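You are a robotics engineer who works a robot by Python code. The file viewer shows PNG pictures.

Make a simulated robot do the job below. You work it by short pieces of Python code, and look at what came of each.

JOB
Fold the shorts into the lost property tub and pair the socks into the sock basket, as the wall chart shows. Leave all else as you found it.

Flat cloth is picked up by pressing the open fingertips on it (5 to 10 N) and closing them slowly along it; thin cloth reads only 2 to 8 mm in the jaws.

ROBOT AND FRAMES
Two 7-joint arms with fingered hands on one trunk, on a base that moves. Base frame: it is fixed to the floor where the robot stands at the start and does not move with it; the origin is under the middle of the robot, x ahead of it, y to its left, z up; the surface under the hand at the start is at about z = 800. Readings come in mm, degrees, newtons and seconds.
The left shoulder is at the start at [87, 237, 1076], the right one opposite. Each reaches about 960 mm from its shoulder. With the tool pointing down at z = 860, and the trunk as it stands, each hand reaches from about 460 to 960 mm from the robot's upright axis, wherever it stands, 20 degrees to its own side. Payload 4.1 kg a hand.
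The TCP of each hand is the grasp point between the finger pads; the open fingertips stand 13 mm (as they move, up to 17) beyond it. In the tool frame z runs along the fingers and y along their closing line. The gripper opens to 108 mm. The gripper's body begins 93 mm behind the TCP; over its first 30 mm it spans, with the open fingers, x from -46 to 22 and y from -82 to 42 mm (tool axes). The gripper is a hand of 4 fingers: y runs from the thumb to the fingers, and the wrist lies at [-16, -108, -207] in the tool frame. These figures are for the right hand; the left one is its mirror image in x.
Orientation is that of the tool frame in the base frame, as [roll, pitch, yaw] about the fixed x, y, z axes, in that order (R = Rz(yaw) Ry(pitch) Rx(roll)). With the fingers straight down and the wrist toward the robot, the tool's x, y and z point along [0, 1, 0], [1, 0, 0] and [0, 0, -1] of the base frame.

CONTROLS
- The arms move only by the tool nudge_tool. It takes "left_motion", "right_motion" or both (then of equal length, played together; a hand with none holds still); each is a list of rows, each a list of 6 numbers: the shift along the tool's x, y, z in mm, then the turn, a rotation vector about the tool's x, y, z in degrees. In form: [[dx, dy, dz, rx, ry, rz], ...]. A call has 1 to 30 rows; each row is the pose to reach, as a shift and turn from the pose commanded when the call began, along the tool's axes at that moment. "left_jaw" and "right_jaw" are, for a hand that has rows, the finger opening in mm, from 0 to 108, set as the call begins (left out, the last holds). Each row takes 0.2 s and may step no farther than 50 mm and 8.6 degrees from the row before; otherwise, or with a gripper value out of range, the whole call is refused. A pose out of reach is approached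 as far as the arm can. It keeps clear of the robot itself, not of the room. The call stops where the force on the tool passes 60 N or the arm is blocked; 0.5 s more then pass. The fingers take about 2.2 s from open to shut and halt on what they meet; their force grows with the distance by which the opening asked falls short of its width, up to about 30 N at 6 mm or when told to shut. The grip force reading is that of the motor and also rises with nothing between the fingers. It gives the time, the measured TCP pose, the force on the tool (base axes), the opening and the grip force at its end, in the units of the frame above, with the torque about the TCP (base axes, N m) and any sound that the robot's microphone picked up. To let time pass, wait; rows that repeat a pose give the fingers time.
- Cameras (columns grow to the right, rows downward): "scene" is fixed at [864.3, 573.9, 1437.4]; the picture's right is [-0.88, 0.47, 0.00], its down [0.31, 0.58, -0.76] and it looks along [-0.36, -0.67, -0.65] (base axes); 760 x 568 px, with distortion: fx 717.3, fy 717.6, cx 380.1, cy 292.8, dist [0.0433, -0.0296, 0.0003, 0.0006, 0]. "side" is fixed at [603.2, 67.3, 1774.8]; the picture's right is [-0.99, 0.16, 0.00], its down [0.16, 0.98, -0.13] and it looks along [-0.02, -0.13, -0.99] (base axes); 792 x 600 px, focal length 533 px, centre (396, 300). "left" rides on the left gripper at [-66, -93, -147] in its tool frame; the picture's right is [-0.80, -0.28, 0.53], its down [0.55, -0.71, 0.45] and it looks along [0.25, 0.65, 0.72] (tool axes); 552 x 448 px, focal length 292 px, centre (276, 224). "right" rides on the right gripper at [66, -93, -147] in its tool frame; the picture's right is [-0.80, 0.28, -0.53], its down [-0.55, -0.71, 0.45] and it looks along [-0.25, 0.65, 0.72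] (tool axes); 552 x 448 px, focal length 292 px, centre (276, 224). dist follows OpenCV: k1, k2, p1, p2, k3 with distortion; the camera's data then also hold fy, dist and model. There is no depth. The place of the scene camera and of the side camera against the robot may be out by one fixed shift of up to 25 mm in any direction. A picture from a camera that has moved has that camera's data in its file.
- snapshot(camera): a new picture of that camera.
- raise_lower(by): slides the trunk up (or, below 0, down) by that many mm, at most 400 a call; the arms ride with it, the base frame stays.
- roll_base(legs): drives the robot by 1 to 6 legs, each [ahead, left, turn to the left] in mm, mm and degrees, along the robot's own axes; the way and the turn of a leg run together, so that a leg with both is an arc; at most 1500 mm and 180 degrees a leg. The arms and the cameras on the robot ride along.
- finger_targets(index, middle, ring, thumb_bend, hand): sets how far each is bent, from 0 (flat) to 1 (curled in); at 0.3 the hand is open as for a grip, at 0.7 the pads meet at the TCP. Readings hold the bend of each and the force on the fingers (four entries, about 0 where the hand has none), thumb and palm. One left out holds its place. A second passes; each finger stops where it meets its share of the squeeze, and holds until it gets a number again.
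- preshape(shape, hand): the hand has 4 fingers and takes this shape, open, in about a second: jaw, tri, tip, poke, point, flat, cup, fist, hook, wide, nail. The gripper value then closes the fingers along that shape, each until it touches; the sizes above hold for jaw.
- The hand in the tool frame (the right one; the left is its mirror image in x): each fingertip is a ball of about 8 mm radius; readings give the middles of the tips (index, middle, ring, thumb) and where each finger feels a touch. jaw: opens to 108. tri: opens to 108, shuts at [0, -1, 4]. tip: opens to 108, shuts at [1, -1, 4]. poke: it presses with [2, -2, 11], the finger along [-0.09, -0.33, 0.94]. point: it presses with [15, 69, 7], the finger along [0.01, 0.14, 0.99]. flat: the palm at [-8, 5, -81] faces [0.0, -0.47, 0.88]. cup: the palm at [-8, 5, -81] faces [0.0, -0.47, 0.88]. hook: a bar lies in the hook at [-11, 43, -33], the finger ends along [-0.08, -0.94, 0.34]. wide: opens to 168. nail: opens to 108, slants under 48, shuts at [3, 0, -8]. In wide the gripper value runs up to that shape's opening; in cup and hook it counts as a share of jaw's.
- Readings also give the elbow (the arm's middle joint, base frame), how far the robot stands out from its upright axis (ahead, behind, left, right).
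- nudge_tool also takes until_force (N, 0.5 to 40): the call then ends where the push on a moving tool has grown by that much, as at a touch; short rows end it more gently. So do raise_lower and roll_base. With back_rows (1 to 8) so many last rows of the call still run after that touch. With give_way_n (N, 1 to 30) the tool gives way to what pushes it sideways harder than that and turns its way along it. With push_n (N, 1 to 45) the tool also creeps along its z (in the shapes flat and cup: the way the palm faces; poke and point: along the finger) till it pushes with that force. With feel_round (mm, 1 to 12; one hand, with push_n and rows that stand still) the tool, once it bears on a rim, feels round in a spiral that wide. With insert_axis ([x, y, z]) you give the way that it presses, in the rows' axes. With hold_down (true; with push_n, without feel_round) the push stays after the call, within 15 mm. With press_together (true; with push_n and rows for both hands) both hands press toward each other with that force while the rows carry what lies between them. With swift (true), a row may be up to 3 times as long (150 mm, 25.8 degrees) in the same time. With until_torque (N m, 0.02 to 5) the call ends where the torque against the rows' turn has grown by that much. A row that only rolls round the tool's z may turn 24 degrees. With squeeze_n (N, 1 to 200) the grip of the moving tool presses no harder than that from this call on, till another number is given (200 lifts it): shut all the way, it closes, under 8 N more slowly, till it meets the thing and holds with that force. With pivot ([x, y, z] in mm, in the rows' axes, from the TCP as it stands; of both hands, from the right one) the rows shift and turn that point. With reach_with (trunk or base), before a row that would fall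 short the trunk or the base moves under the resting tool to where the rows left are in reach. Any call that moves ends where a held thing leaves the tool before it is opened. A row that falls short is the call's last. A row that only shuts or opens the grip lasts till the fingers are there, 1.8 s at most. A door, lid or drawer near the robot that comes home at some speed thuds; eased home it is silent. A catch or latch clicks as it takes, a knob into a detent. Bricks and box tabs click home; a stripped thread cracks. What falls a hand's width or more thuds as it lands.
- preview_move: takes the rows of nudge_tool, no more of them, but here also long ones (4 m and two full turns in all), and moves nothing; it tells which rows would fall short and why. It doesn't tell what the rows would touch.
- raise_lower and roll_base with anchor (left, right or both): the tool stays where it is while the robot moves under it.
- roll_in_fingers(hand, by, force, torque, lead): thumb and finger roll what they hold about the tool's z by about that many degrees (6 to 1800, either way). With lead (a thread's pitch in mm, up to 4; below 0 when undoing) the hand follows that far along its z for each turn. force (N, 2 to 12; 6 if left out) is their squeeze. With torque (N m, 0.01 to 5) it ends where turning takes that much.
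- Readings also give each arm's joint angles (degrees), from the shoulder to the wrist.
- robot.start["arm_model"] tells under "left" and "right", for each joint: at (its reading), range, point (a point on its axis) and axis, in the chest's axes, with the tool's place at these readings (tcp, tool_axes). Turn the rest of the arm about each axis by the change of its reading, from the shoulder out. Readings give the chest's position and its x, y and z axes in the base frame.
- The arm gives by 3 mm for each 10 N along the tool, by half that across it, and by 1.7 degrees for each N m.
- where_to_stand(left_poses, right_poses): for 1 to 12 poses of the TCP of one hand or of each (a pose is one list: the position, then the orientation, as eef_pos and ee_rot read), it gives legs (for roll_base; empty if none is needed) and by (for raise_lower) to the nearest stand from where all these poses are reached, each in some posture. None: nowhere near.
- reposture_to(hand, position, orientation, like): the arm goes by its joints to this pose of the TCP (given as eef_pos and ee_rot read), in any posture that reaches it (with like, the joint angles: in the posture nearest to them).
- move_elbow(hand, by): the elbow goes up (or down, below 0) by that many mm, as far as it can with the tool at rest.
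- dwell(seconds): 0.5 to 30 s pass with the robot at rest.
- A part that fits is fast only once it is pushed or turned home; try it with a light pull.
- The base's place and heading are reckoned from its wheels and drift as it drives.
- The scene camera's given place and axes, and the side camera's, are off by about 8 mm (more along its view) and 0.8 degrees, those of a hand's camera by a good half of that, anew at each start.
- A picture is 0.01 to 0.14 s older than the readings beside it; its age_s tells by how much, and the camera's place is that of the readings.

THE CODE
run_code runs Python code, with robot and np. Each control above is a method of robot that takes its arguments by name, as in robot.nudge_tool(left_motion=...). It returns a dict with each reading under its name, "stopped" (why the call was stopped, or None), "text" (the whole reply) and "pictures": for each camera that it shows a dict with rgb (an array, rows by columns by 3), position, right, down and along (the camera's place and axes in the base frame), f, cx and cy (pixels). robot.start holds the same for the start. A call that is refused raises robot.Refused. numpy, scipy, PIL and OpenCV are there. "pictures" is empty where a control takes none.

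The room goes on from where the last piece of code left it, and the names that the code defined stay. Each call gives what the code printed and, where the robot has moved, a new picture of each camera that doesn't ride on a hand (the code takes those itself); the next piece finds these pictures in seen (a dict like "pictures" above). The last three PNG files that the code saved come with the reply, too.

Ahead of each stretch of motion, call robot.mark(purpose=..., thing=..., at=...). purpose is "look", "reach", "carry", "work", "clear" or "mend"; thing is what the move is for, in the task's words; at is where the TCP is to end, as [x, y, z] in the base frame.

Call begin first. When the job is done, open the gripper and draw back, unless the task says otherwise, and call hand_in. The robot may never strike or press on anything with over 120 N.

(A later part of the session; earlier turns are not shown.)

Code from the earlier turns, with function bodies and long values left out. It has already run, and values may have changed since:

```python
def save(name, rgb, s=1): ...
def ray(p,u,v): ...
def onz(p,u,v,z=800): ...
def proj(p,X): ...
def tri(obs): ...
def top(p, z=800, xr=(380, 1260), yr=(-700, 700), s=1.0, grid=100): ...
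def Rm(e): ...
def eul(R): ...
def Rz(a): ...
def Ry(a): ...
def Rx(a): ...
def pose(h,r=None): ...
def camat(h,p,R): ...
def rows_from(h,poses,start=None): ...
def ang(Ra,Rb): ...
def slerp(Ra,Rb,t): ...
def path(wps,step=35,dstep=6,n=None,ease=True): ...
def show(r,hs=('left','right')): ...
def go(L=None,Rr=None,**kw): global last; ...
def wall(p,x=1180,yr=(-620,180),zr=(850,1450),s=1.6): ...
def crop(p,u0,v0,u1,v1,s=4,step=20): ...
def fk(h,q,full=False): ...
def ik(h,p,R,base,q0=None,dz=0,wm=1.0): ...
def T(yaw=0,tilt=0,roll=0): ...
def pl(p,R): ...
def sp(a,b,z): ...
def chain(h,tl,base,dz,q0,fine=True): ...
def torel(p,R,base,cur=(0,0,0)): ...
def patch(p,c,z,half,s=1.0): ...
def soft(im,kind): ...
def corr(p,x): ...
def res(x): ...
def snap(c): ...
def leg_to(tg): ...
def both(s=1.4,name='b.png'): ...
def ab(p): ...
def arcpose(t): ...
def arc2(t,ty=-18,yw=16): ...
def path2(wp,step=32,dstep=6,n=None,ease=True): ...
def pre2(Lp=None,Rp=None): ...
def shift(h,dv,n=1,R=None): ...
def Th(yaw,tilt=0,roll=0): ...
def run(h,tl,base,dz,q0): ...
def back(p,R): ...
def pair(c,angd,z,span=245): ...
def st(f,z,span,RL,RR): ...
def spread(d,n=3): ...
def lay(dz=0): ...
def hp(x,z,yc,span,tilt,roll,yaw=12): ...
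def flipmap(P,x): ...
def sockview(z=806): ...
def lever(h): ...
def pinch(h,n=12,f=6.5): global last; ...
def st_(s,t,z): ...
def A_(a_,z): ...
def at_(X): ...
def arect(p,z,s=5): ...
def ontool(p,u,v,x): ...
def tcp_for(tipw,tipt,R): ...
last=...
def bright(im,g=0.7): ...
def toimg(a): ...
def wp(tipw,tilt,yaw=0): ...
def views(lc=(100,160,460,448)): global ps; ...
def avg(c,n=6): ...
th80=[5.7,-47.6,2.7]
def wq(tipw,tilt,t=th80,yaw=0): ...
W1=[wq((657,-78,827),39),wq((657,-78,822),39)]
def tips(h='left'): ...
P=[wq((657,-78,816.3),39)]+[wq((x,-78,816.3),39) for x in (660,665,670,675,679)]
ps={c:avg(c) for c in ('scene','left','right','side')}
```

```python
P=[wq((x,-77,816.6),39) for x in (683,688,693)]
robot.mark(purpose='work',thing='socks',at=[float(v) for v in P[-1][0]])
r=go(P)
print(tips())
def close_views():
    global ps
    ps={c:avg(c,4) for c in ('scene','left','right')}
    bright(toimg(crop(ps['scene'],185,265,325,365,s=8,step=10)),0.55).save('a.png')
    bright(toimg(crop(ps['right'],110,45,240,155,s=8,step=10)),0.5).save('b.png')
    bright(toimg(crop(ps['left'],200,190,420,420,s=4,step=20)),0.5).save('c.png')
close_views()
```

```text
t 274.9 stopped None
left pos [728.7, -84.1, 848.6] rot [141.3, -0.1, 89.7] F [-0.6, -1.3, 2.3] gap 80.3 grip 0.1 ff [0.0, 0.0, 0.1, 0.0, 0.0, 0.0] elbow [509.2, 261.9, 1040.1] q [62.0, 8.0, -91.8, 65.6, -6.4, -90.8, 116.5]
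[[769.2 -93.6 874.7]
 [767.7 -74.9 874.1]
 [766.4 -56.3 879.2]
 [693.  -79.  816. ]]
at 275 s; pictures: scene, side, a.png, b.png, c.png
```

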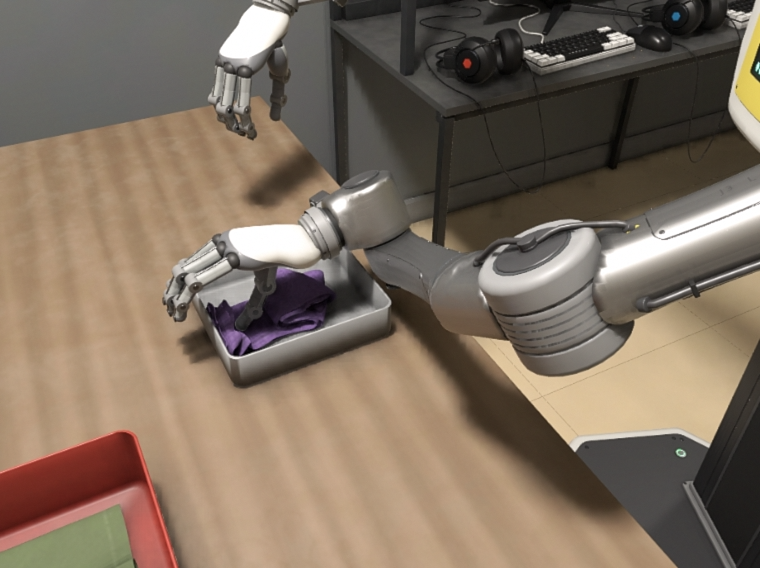

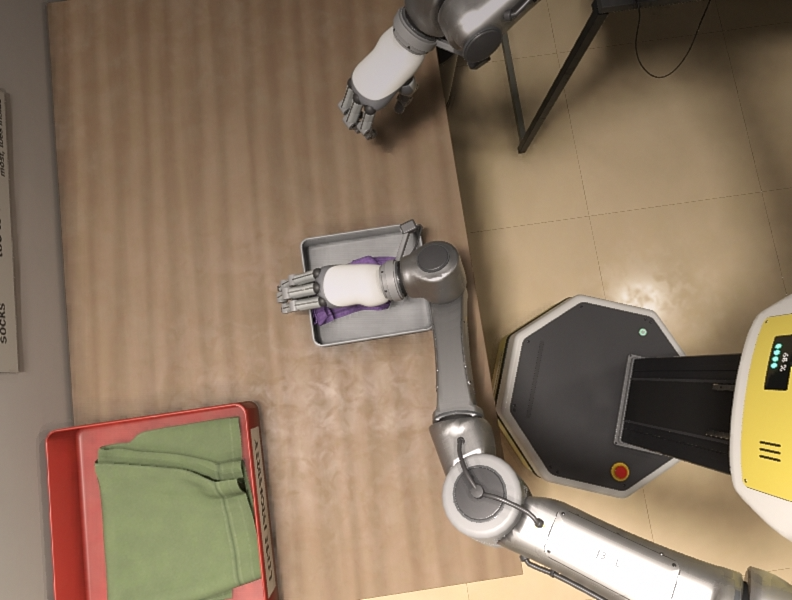

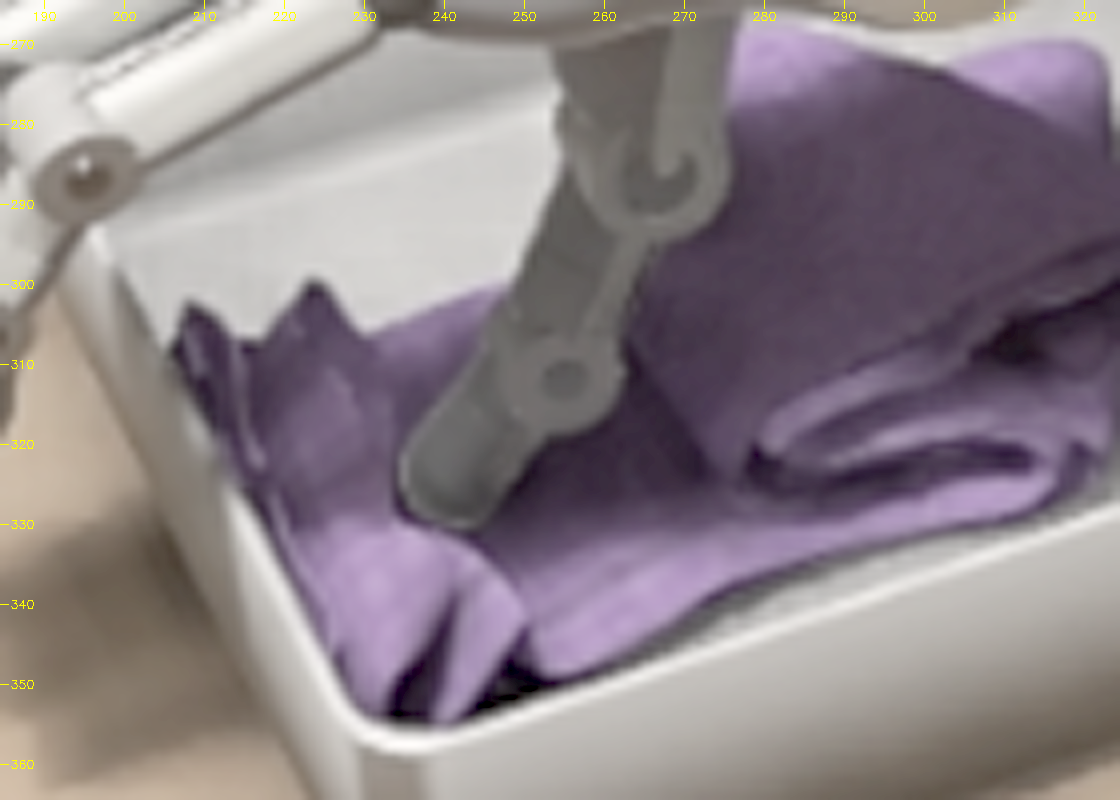

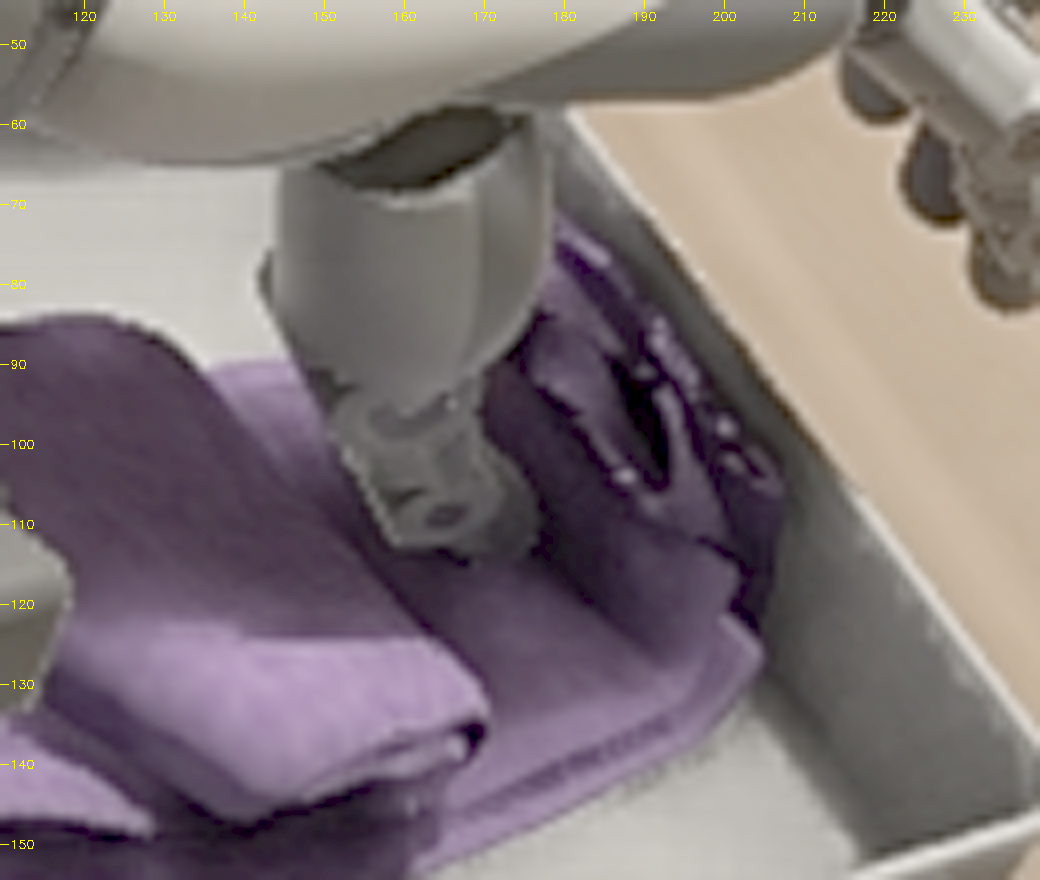

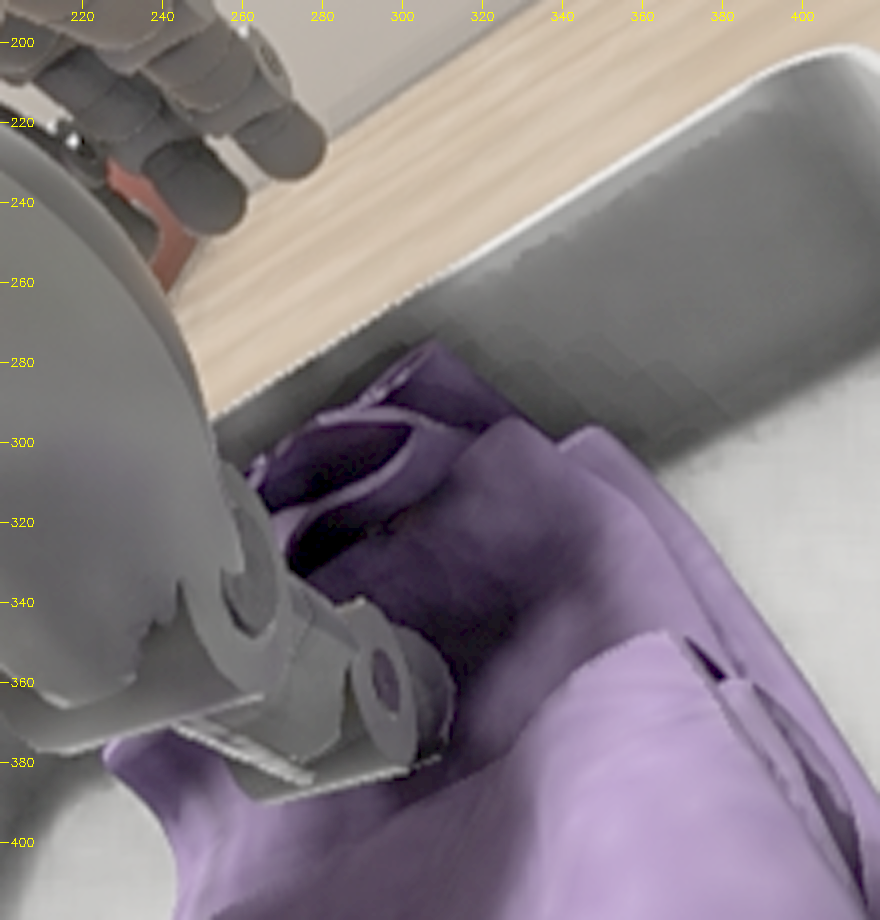

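```python
P=[wq(p,39) for p in ((697,-77,818.5),(701,-77,820.5),(704,-77,823),(705.5,-77,827),(706,-77,832),(706.5,-77,837))]
robot.mark(purpose='work',thing='socks',at=[float(v) for v in P[-1][0]])
r=go(P)
print(tips())
close_views()
```

```text
t 276.7 stopped None
left pos [742.0, -83.1, 868.8] rot [140.7, 0.2, 90.3] F [-0.8, 0.1, 0.2] gap 80.2 grip 0.0 ff [0.1, 0.1, 0.0, 0.0, 0.0, 0.0] elbow [519.3, 266.2, 1053.5] q [63.6, 9.3, -91.2, 66.6, -5.5, -91.0, 116.0]
[[782.4 -92.  895.4]
 [780.6 -73.4 894.6]
 [779.1 -54.7 899.7]
 [707.2 -78.  836.9]]
at 277 s; pictures: scene, side, a.png, b.png, c.png
```

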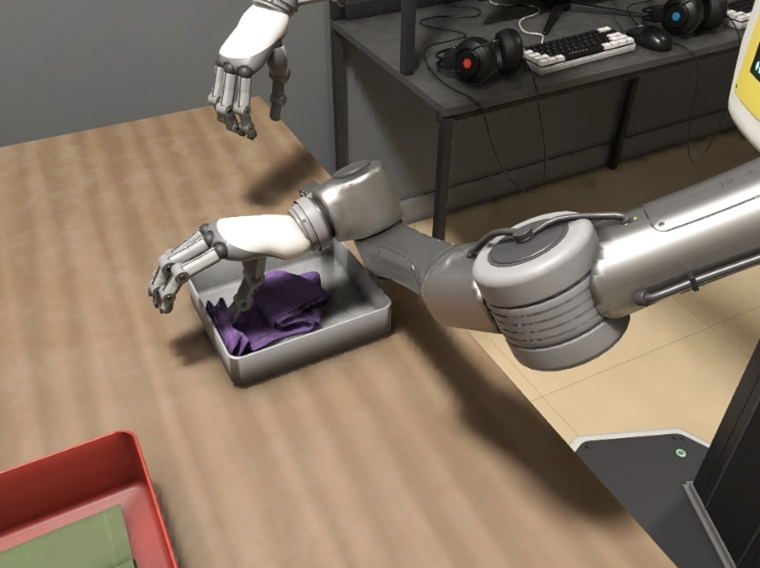

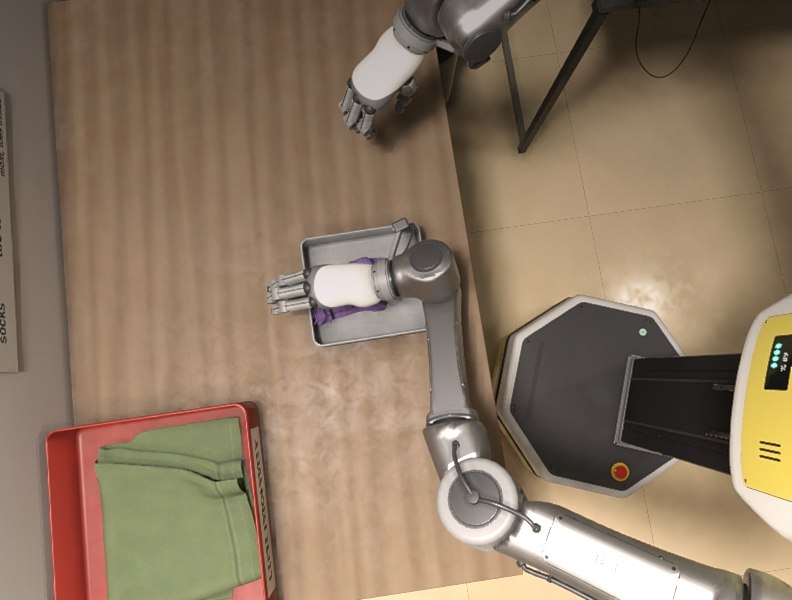

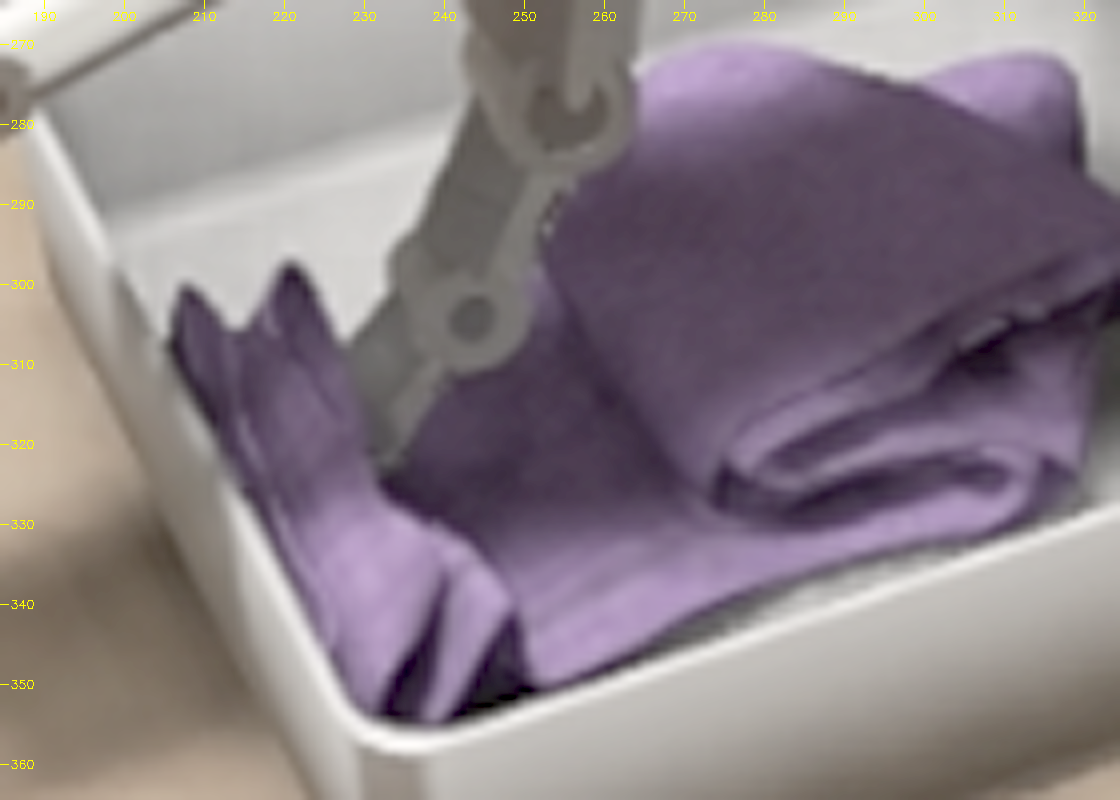

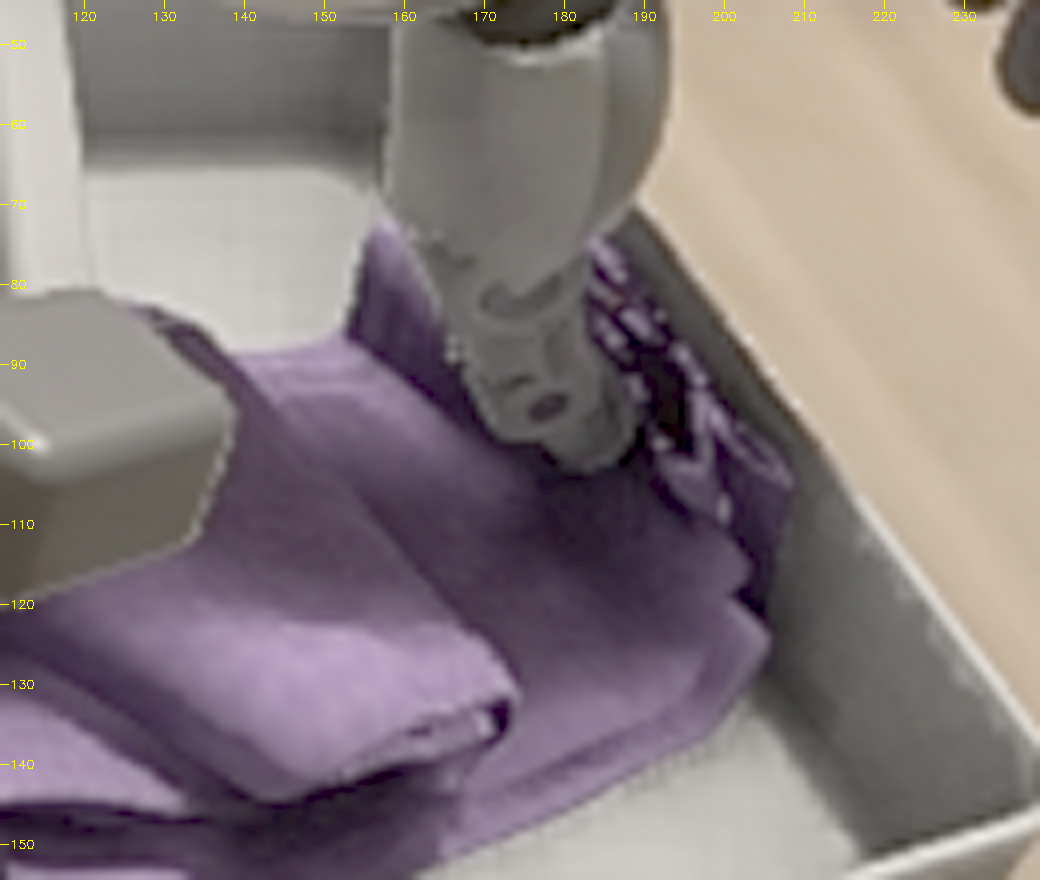

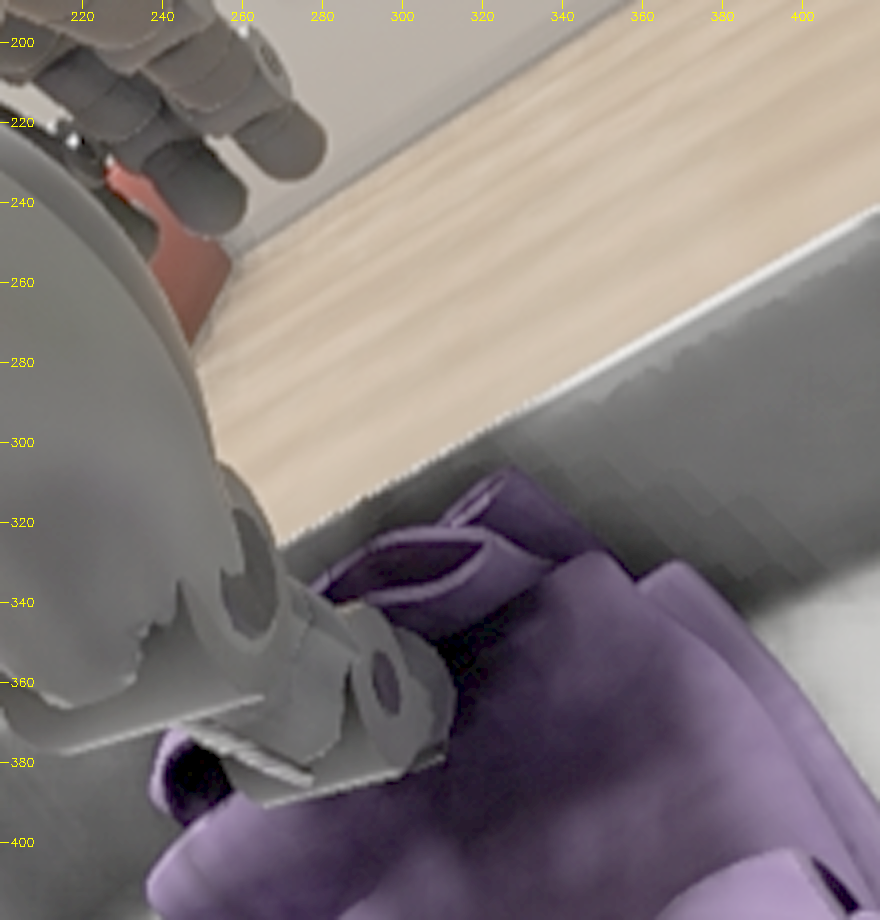

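```python
P=[wq(p,39) for p in ((711,-77,834),(715,-77,832),(718,-77,832),(719.5,-77,834),(720.5,-77,838),(721,-77,842),(721.5,-77,846))]
robot.mark(purpose='work',thing='socks',at=[float(v) for v in P[-1][0]])
r=go(P)
print(tips())
close_views()
```

```text
t 278.4 stopped None
left pos [755.9, -81.8, 877.7] rot [140.7, 0.1, 90.4] F [0.8, -0.6, 0.0] gap 80.2 grip 0.1 ff [0.1, 0.0, 0.0, 0.0, 0.1, 0.0] elbow [520.4, 259.7, 1058.0] q [64.3, 9.8, -90.2, 65.6, -5.2, -89.4, 114.9]
[[796.3 -90.7 904.2]
 [794.5 -72.1 903.5]
 [792.9 -53.4 908.6]
 [721.1 -76.7 845.8]]
at 279 s; pictures: scene, side, a.png, b.png, c.png
```

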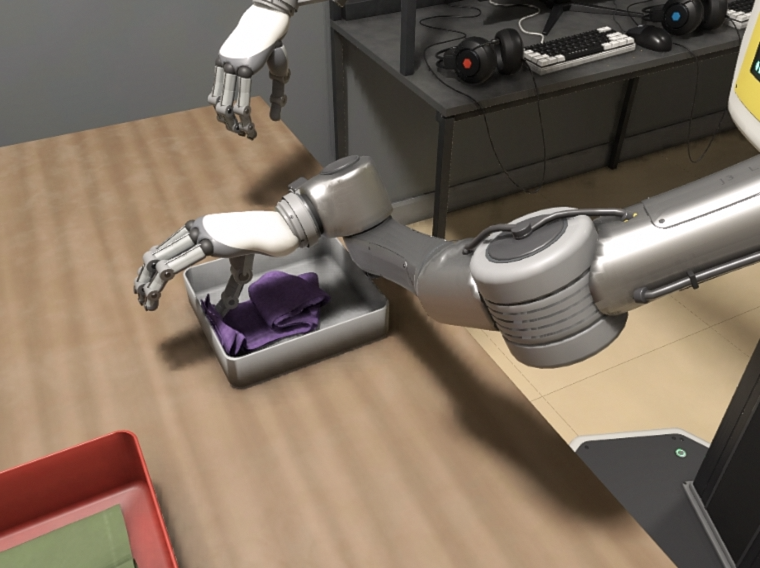

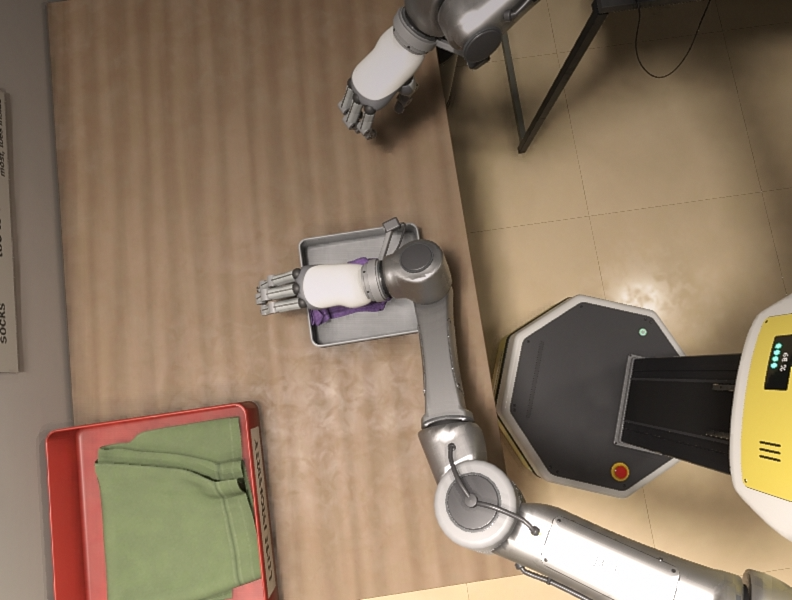

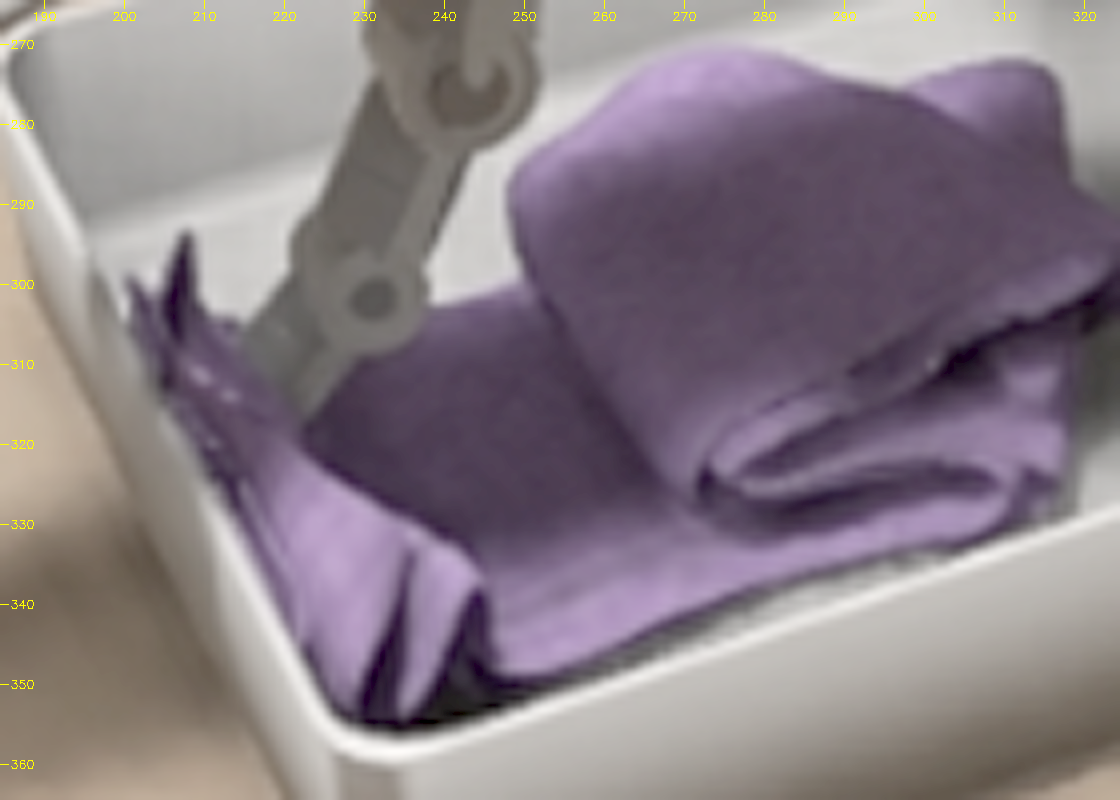

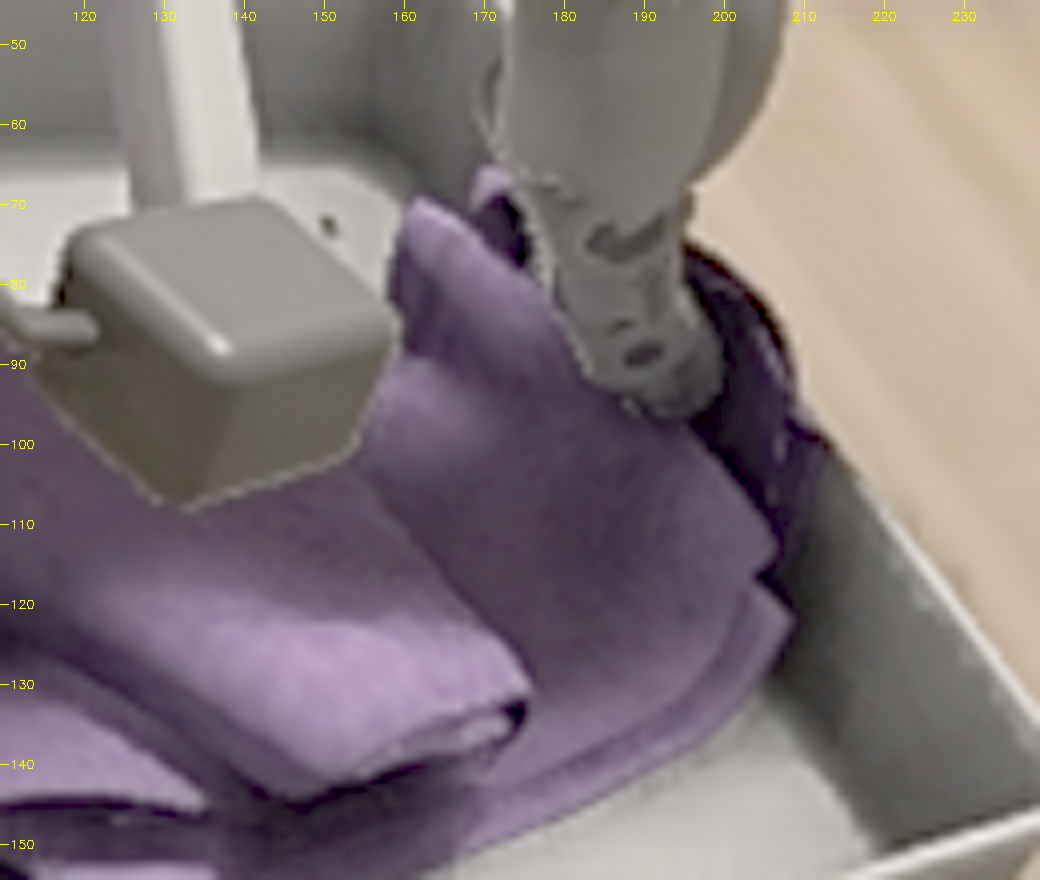

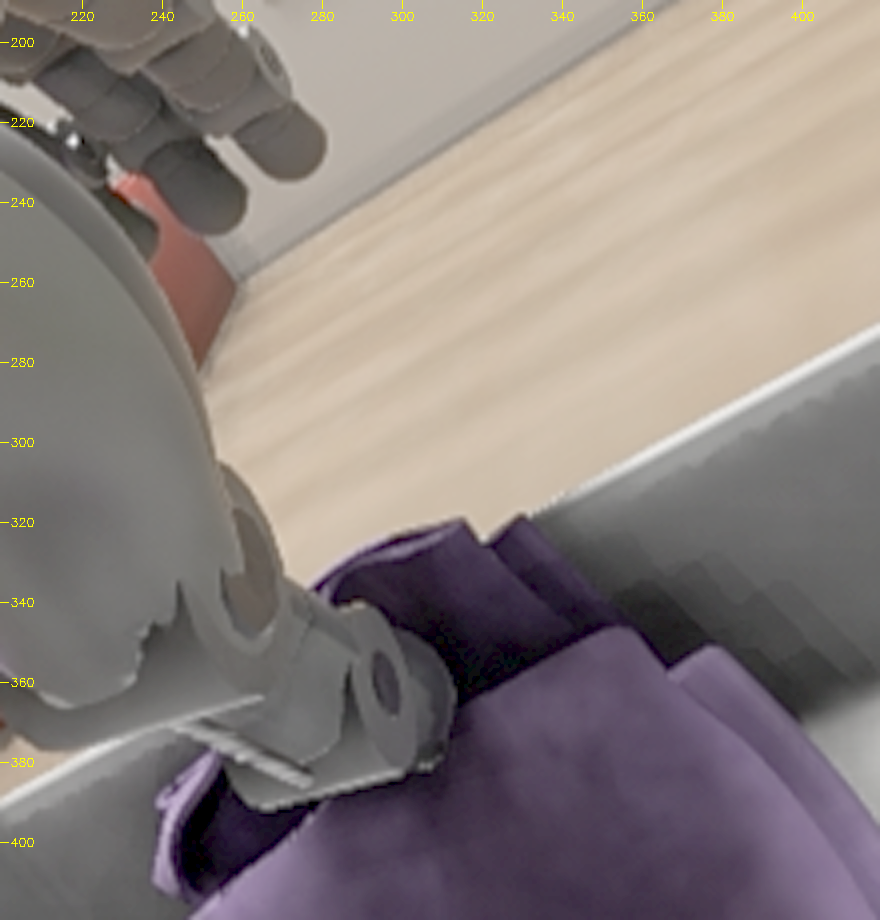

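```python
print('upper right',tri([(ps['left'],315,319.5),(ps['scene'],207.5,293.5)]))
print('lower right',tri([(ps['left'],330,318.5),(ps['scene'],201,299)]))
print('upper right 3',tri([(ps['left'],315,319.5),(ps['scene'],207.5,293.5),(ps['right'],208,98)]))
print('lower right 3',tri([(ps['left'],330,318.5),(ps['scene'],201,299),(ps['right'],212,100)]))
print('crest right',tri([(ps['left'],356,346),(ps['right'],206.5,113)]))
print('crest left',tri([(ps['scene'],243.5,336),(ps['right'],162,70)]))
for z in (846,848,850):
    print(z,'rim',[np.round(onz(ps['left'],u,v,z),1) for u,v in ((360,304),(400,282),(220,379))],[np.round(onz(ps['right'],u,v,z),1) for u,v in ((220,109),(230,124))],[np.round(onz(ps['scene'],u,v,z),1) for u,v in ((212,330),(218,342),(190,285))])
bright(toimg(crop(ps['scene'],190,285,260,362,s=13,step=10)),0.55).save('a.png')
bright(toimg(crop(ps['right'],150,55,230,135,s=12,step=10)),0.45).save('b.png')
bright(toimg(crop(ps['left'],215,300,385,448,s=6,step=10)),0.45).save('c.png')
```

```text
upper right (array([ 723.90757822, -102.56510424,  861.97255787]), [0.0, 0.0])
lower right (array([ 732.21714302, -106.54287631,  853.5691845 ]), [0.2, 0.2])
upper right 3 (array([ 722.20053084, -103.44121372,  860.2864018 ]), [2.4, 1.6, 3.5])
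lower right 3 (array([ 730.96984086, -105.41170393,  853.63965868]), [1.7, 1.3, 2.8])
crest right (array([ 715.49782164, -114.17205701,  844.02179255]), [0.2, 0.2])
crest left (array([704.49222192, -35.5157899 , 838.01414082]), [0.5, 0.5])
846 rim [array([ 743.9, -122.4,  846. ]), array([ 743.9, -147.5,  846. ]), array([746.1, -15.5, 846. ])] [array([ 738.7, -113.9,  846. ]), array([ 736.3, -139.1,  846. ])] [array([736.3, -54.6, 846. ]), array([736.6, -31.6, 846. ]), array([ 734.3, -148.4,  846. ])]
848 rim [array([ 740.4, -123.1,  848. ]), array([ 740.4, -147.6,  848. ]), array([742.6, -18.6, 848. ])] [array([ 736.4, -115.3,  848. ]), array([ 734.1, -140.4,  848. ])] [array([736.7, -52.4, 848. ]), array([737. , -29.5, 848. ]), array([ 734.8, -145.9,  848. ])]
850 rim [array([ 737. , -123.7,  850. ]), array([ 737. , -147.7,  850. ]), array([739.1, -21.7, 850. ])] [array([ 734.1, -116.8,  850. ]), array([ 731.9, -141.6,  850. ])] [array([737.1, -50.2, 850. ]), array([737.4, -27.4, 850. ]), array([ 735.2, -143.4,  850. ])]
at 279 s; pictures: a.png, b.png, c.png
```

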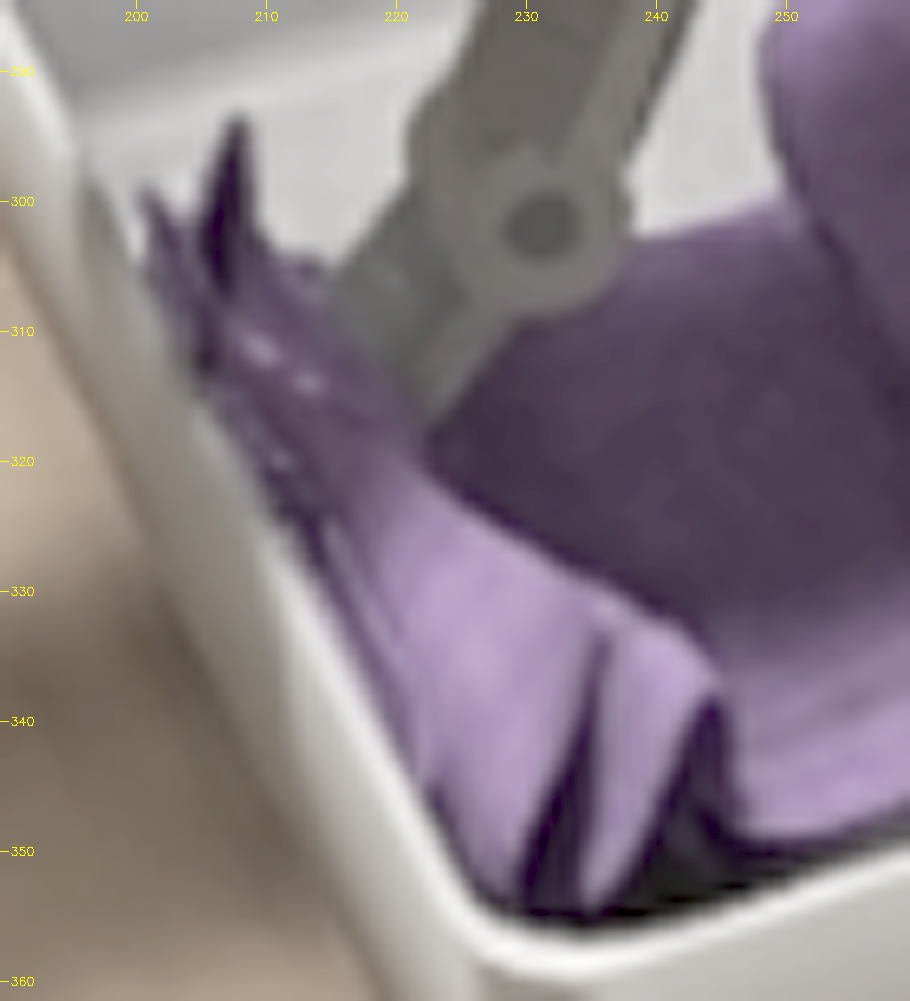

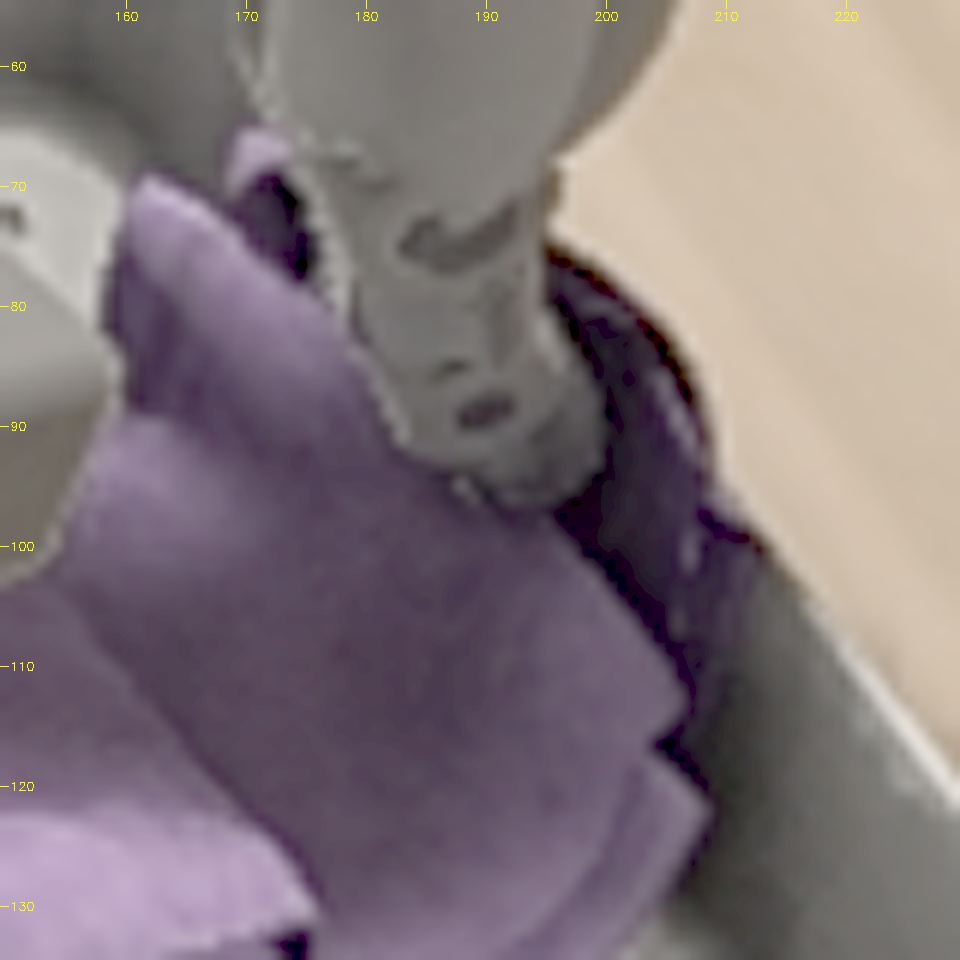

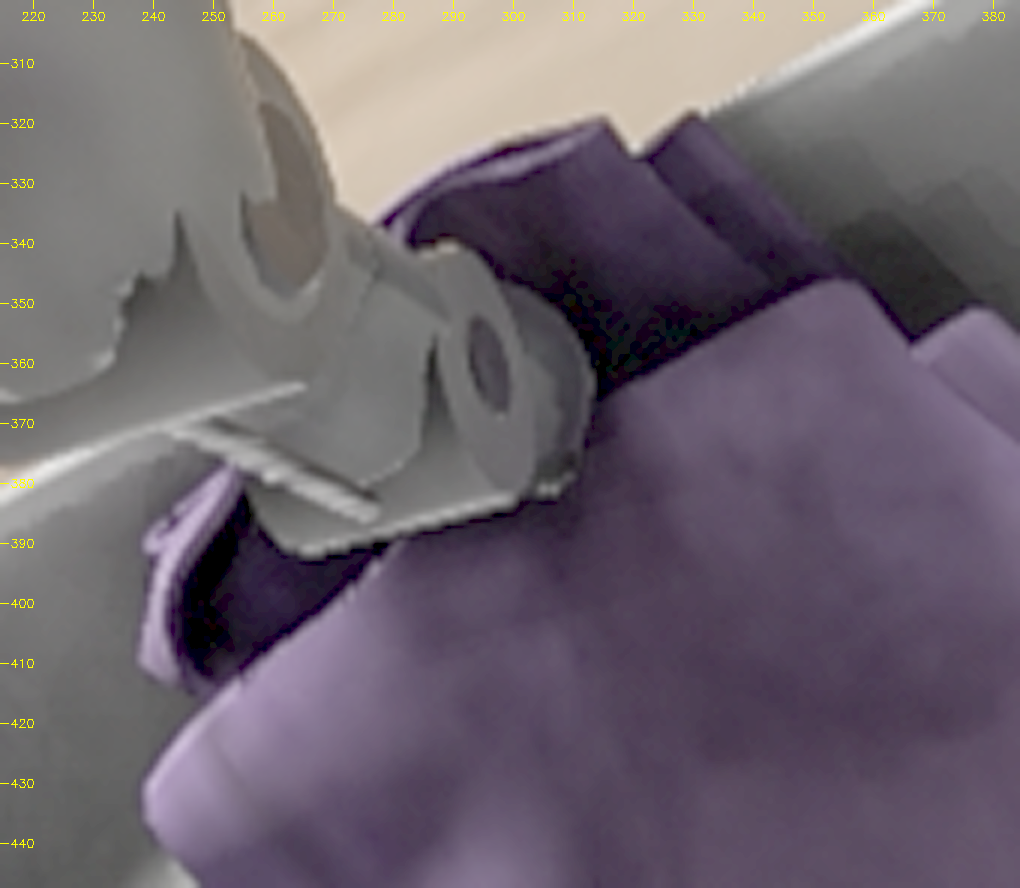

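```python
W1=[wq((716,-77,850),39),wq((700,-78,862),37),wq((662,-81,866),34),wq((642,-82,854),33),wq((641,-82,842),33)]
P=path([pose('left')]+W1,step=14,dstep=2)
pre2(P)
robot.mark(purpose='mend',thing='socks',at=[float(v) for v in wq((641,-82,829),33)[0]])
r=go(P)
P=[wq((641,-82,z),33) for z in np.arange(839,820,-2.0)]
r=go(P,until_force=2.5)
print(tips())
close_views()
```

```text
every row is in reach
t 280.6 stopped None
left pos [679.2, -87.9, 870.9] rot [146.8, -0.1, 89.5] F [-0.1, 0.2, 0.6] gap 79.6 grip 0.0 ff [0.1, 0.0, 0.0, 0.0, 0.0, 0.1] elbow [513.7, 262.1, 1044.7] q [62.5, 9.2, -88.7, 77.3, -2.3, -98.5, 112.9]
t 282.9 stopped stopped in row 9 (left hand): the force on the tool changed by as much as was asked; the commanded pose now lies on the row's line, as far along as the tool got
left pos [680.2, -86.4, 855.3] rot [147.5, -0.4, 89.9] F [0.3, 0.3, 3.5] gap 84.4 grip 0.1 ff [0.0, 0.1, 0.0, 0.1, 0.0, 0.0] elbow [510.7, 264.2, 1038.0] q [61.4, 8.2, -88.8, 74.8, -2.4, -97.2, 113.2]
[[723.4 -95.8 876.8]
 [721.7 -77.2 876.4]
 [720.9 -58.6 881.8]
 [643.4 -81.3 827. ]]
at 283 s; pictures: scene, side, a.png, b.png, c.png
```

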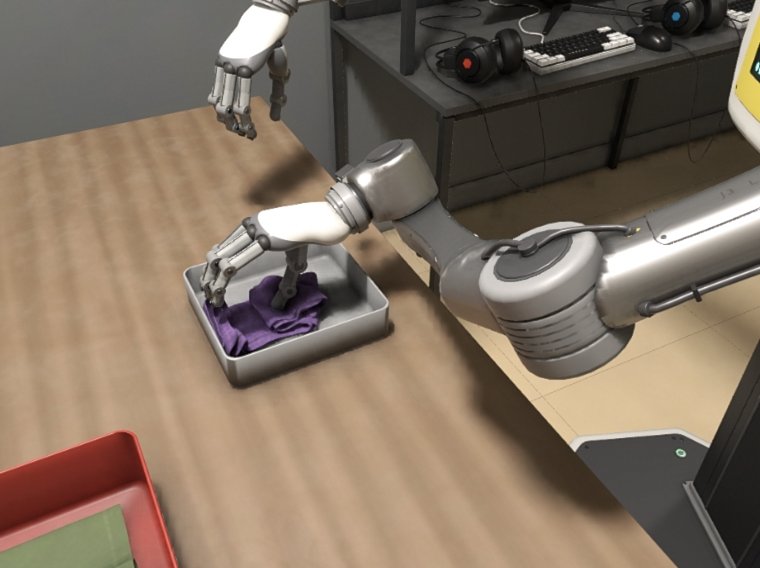

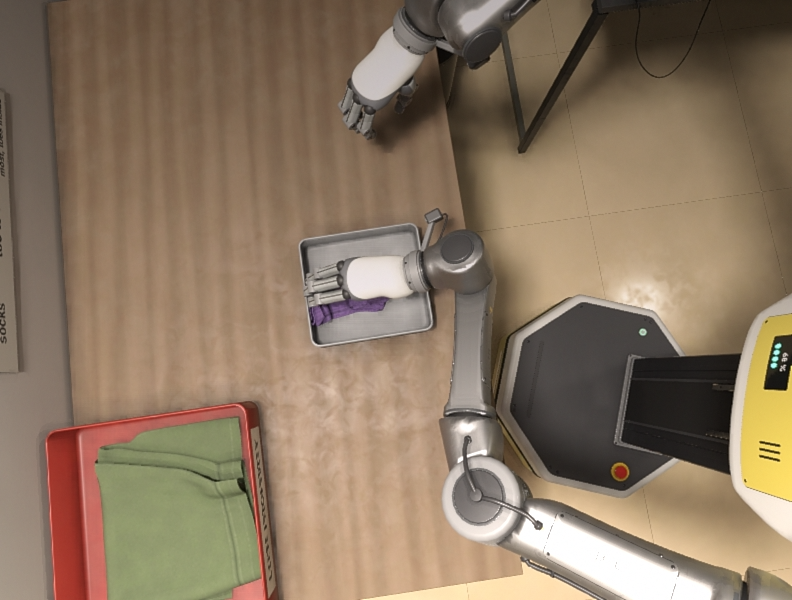

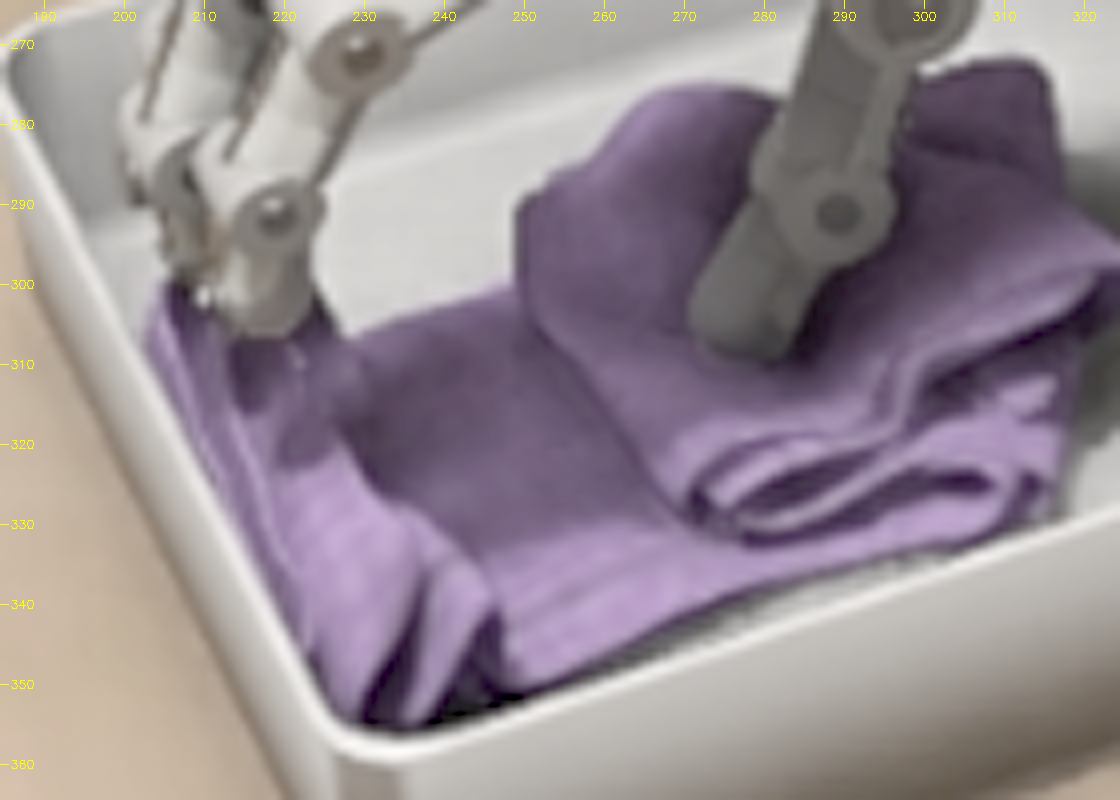

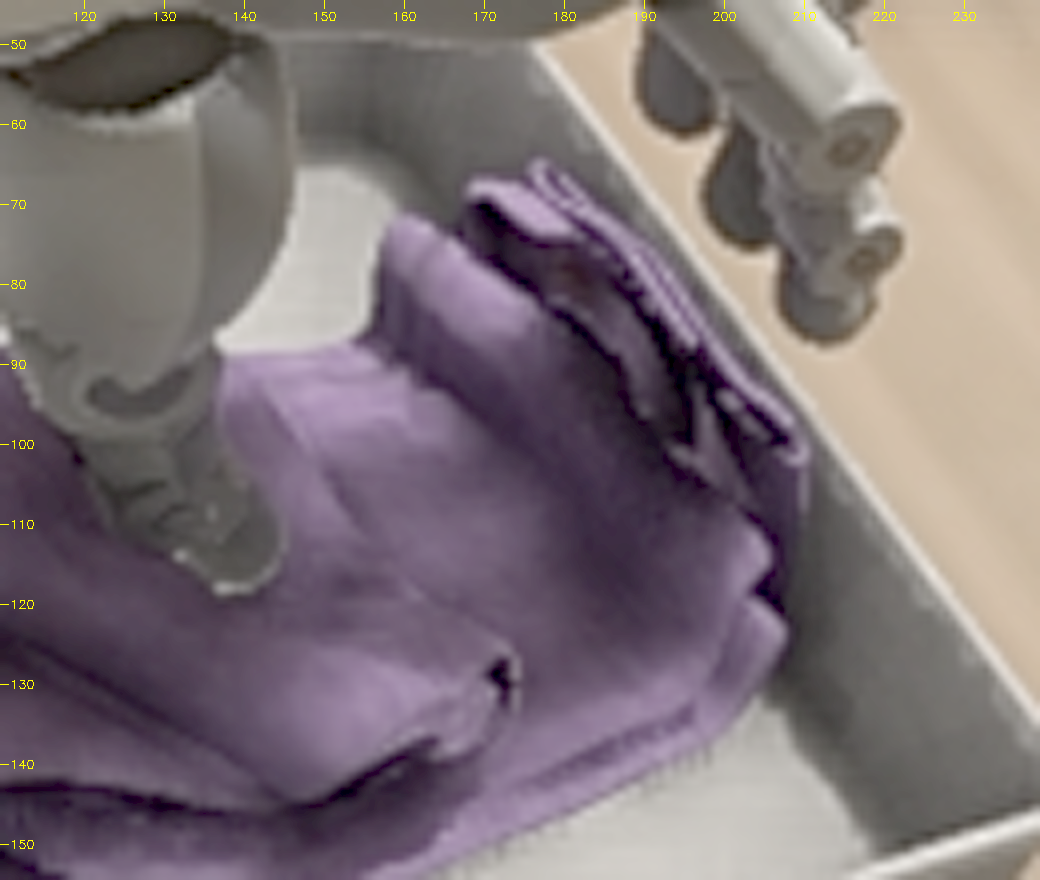

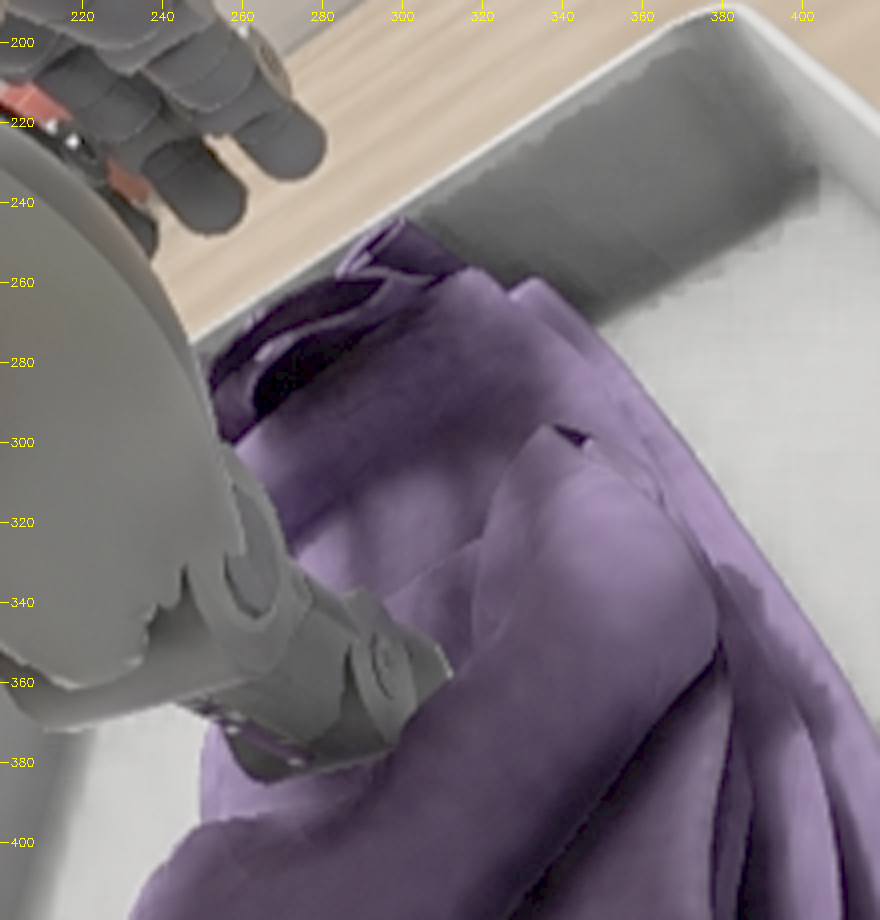

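```python
p0,R0=pose('left'); R0=T(0,33)
zc=wq((641,-82,826),33)[0][2]
P=[(np.array([p0[0]-d,p0[1],zc]),R0) for d in (2,6,11,16,21,26)]
pre2(P)
robot.mark(purpose='mend',thing='socks',at=[float(v) for v in P[-1][0]])
r=go(P)
print(tips())
close_views()
```

```text
every row is in reach
Traceback (most recent call last):
  File "code131", line 7, in <module>
    r=go(P)
  File "code4", line 29, in go
    last=robot.nudge_tool(**a,**kw);
Refused: row 1 steps farther than a row can; nothing moved
at 283 s; pictures: scene, side
```

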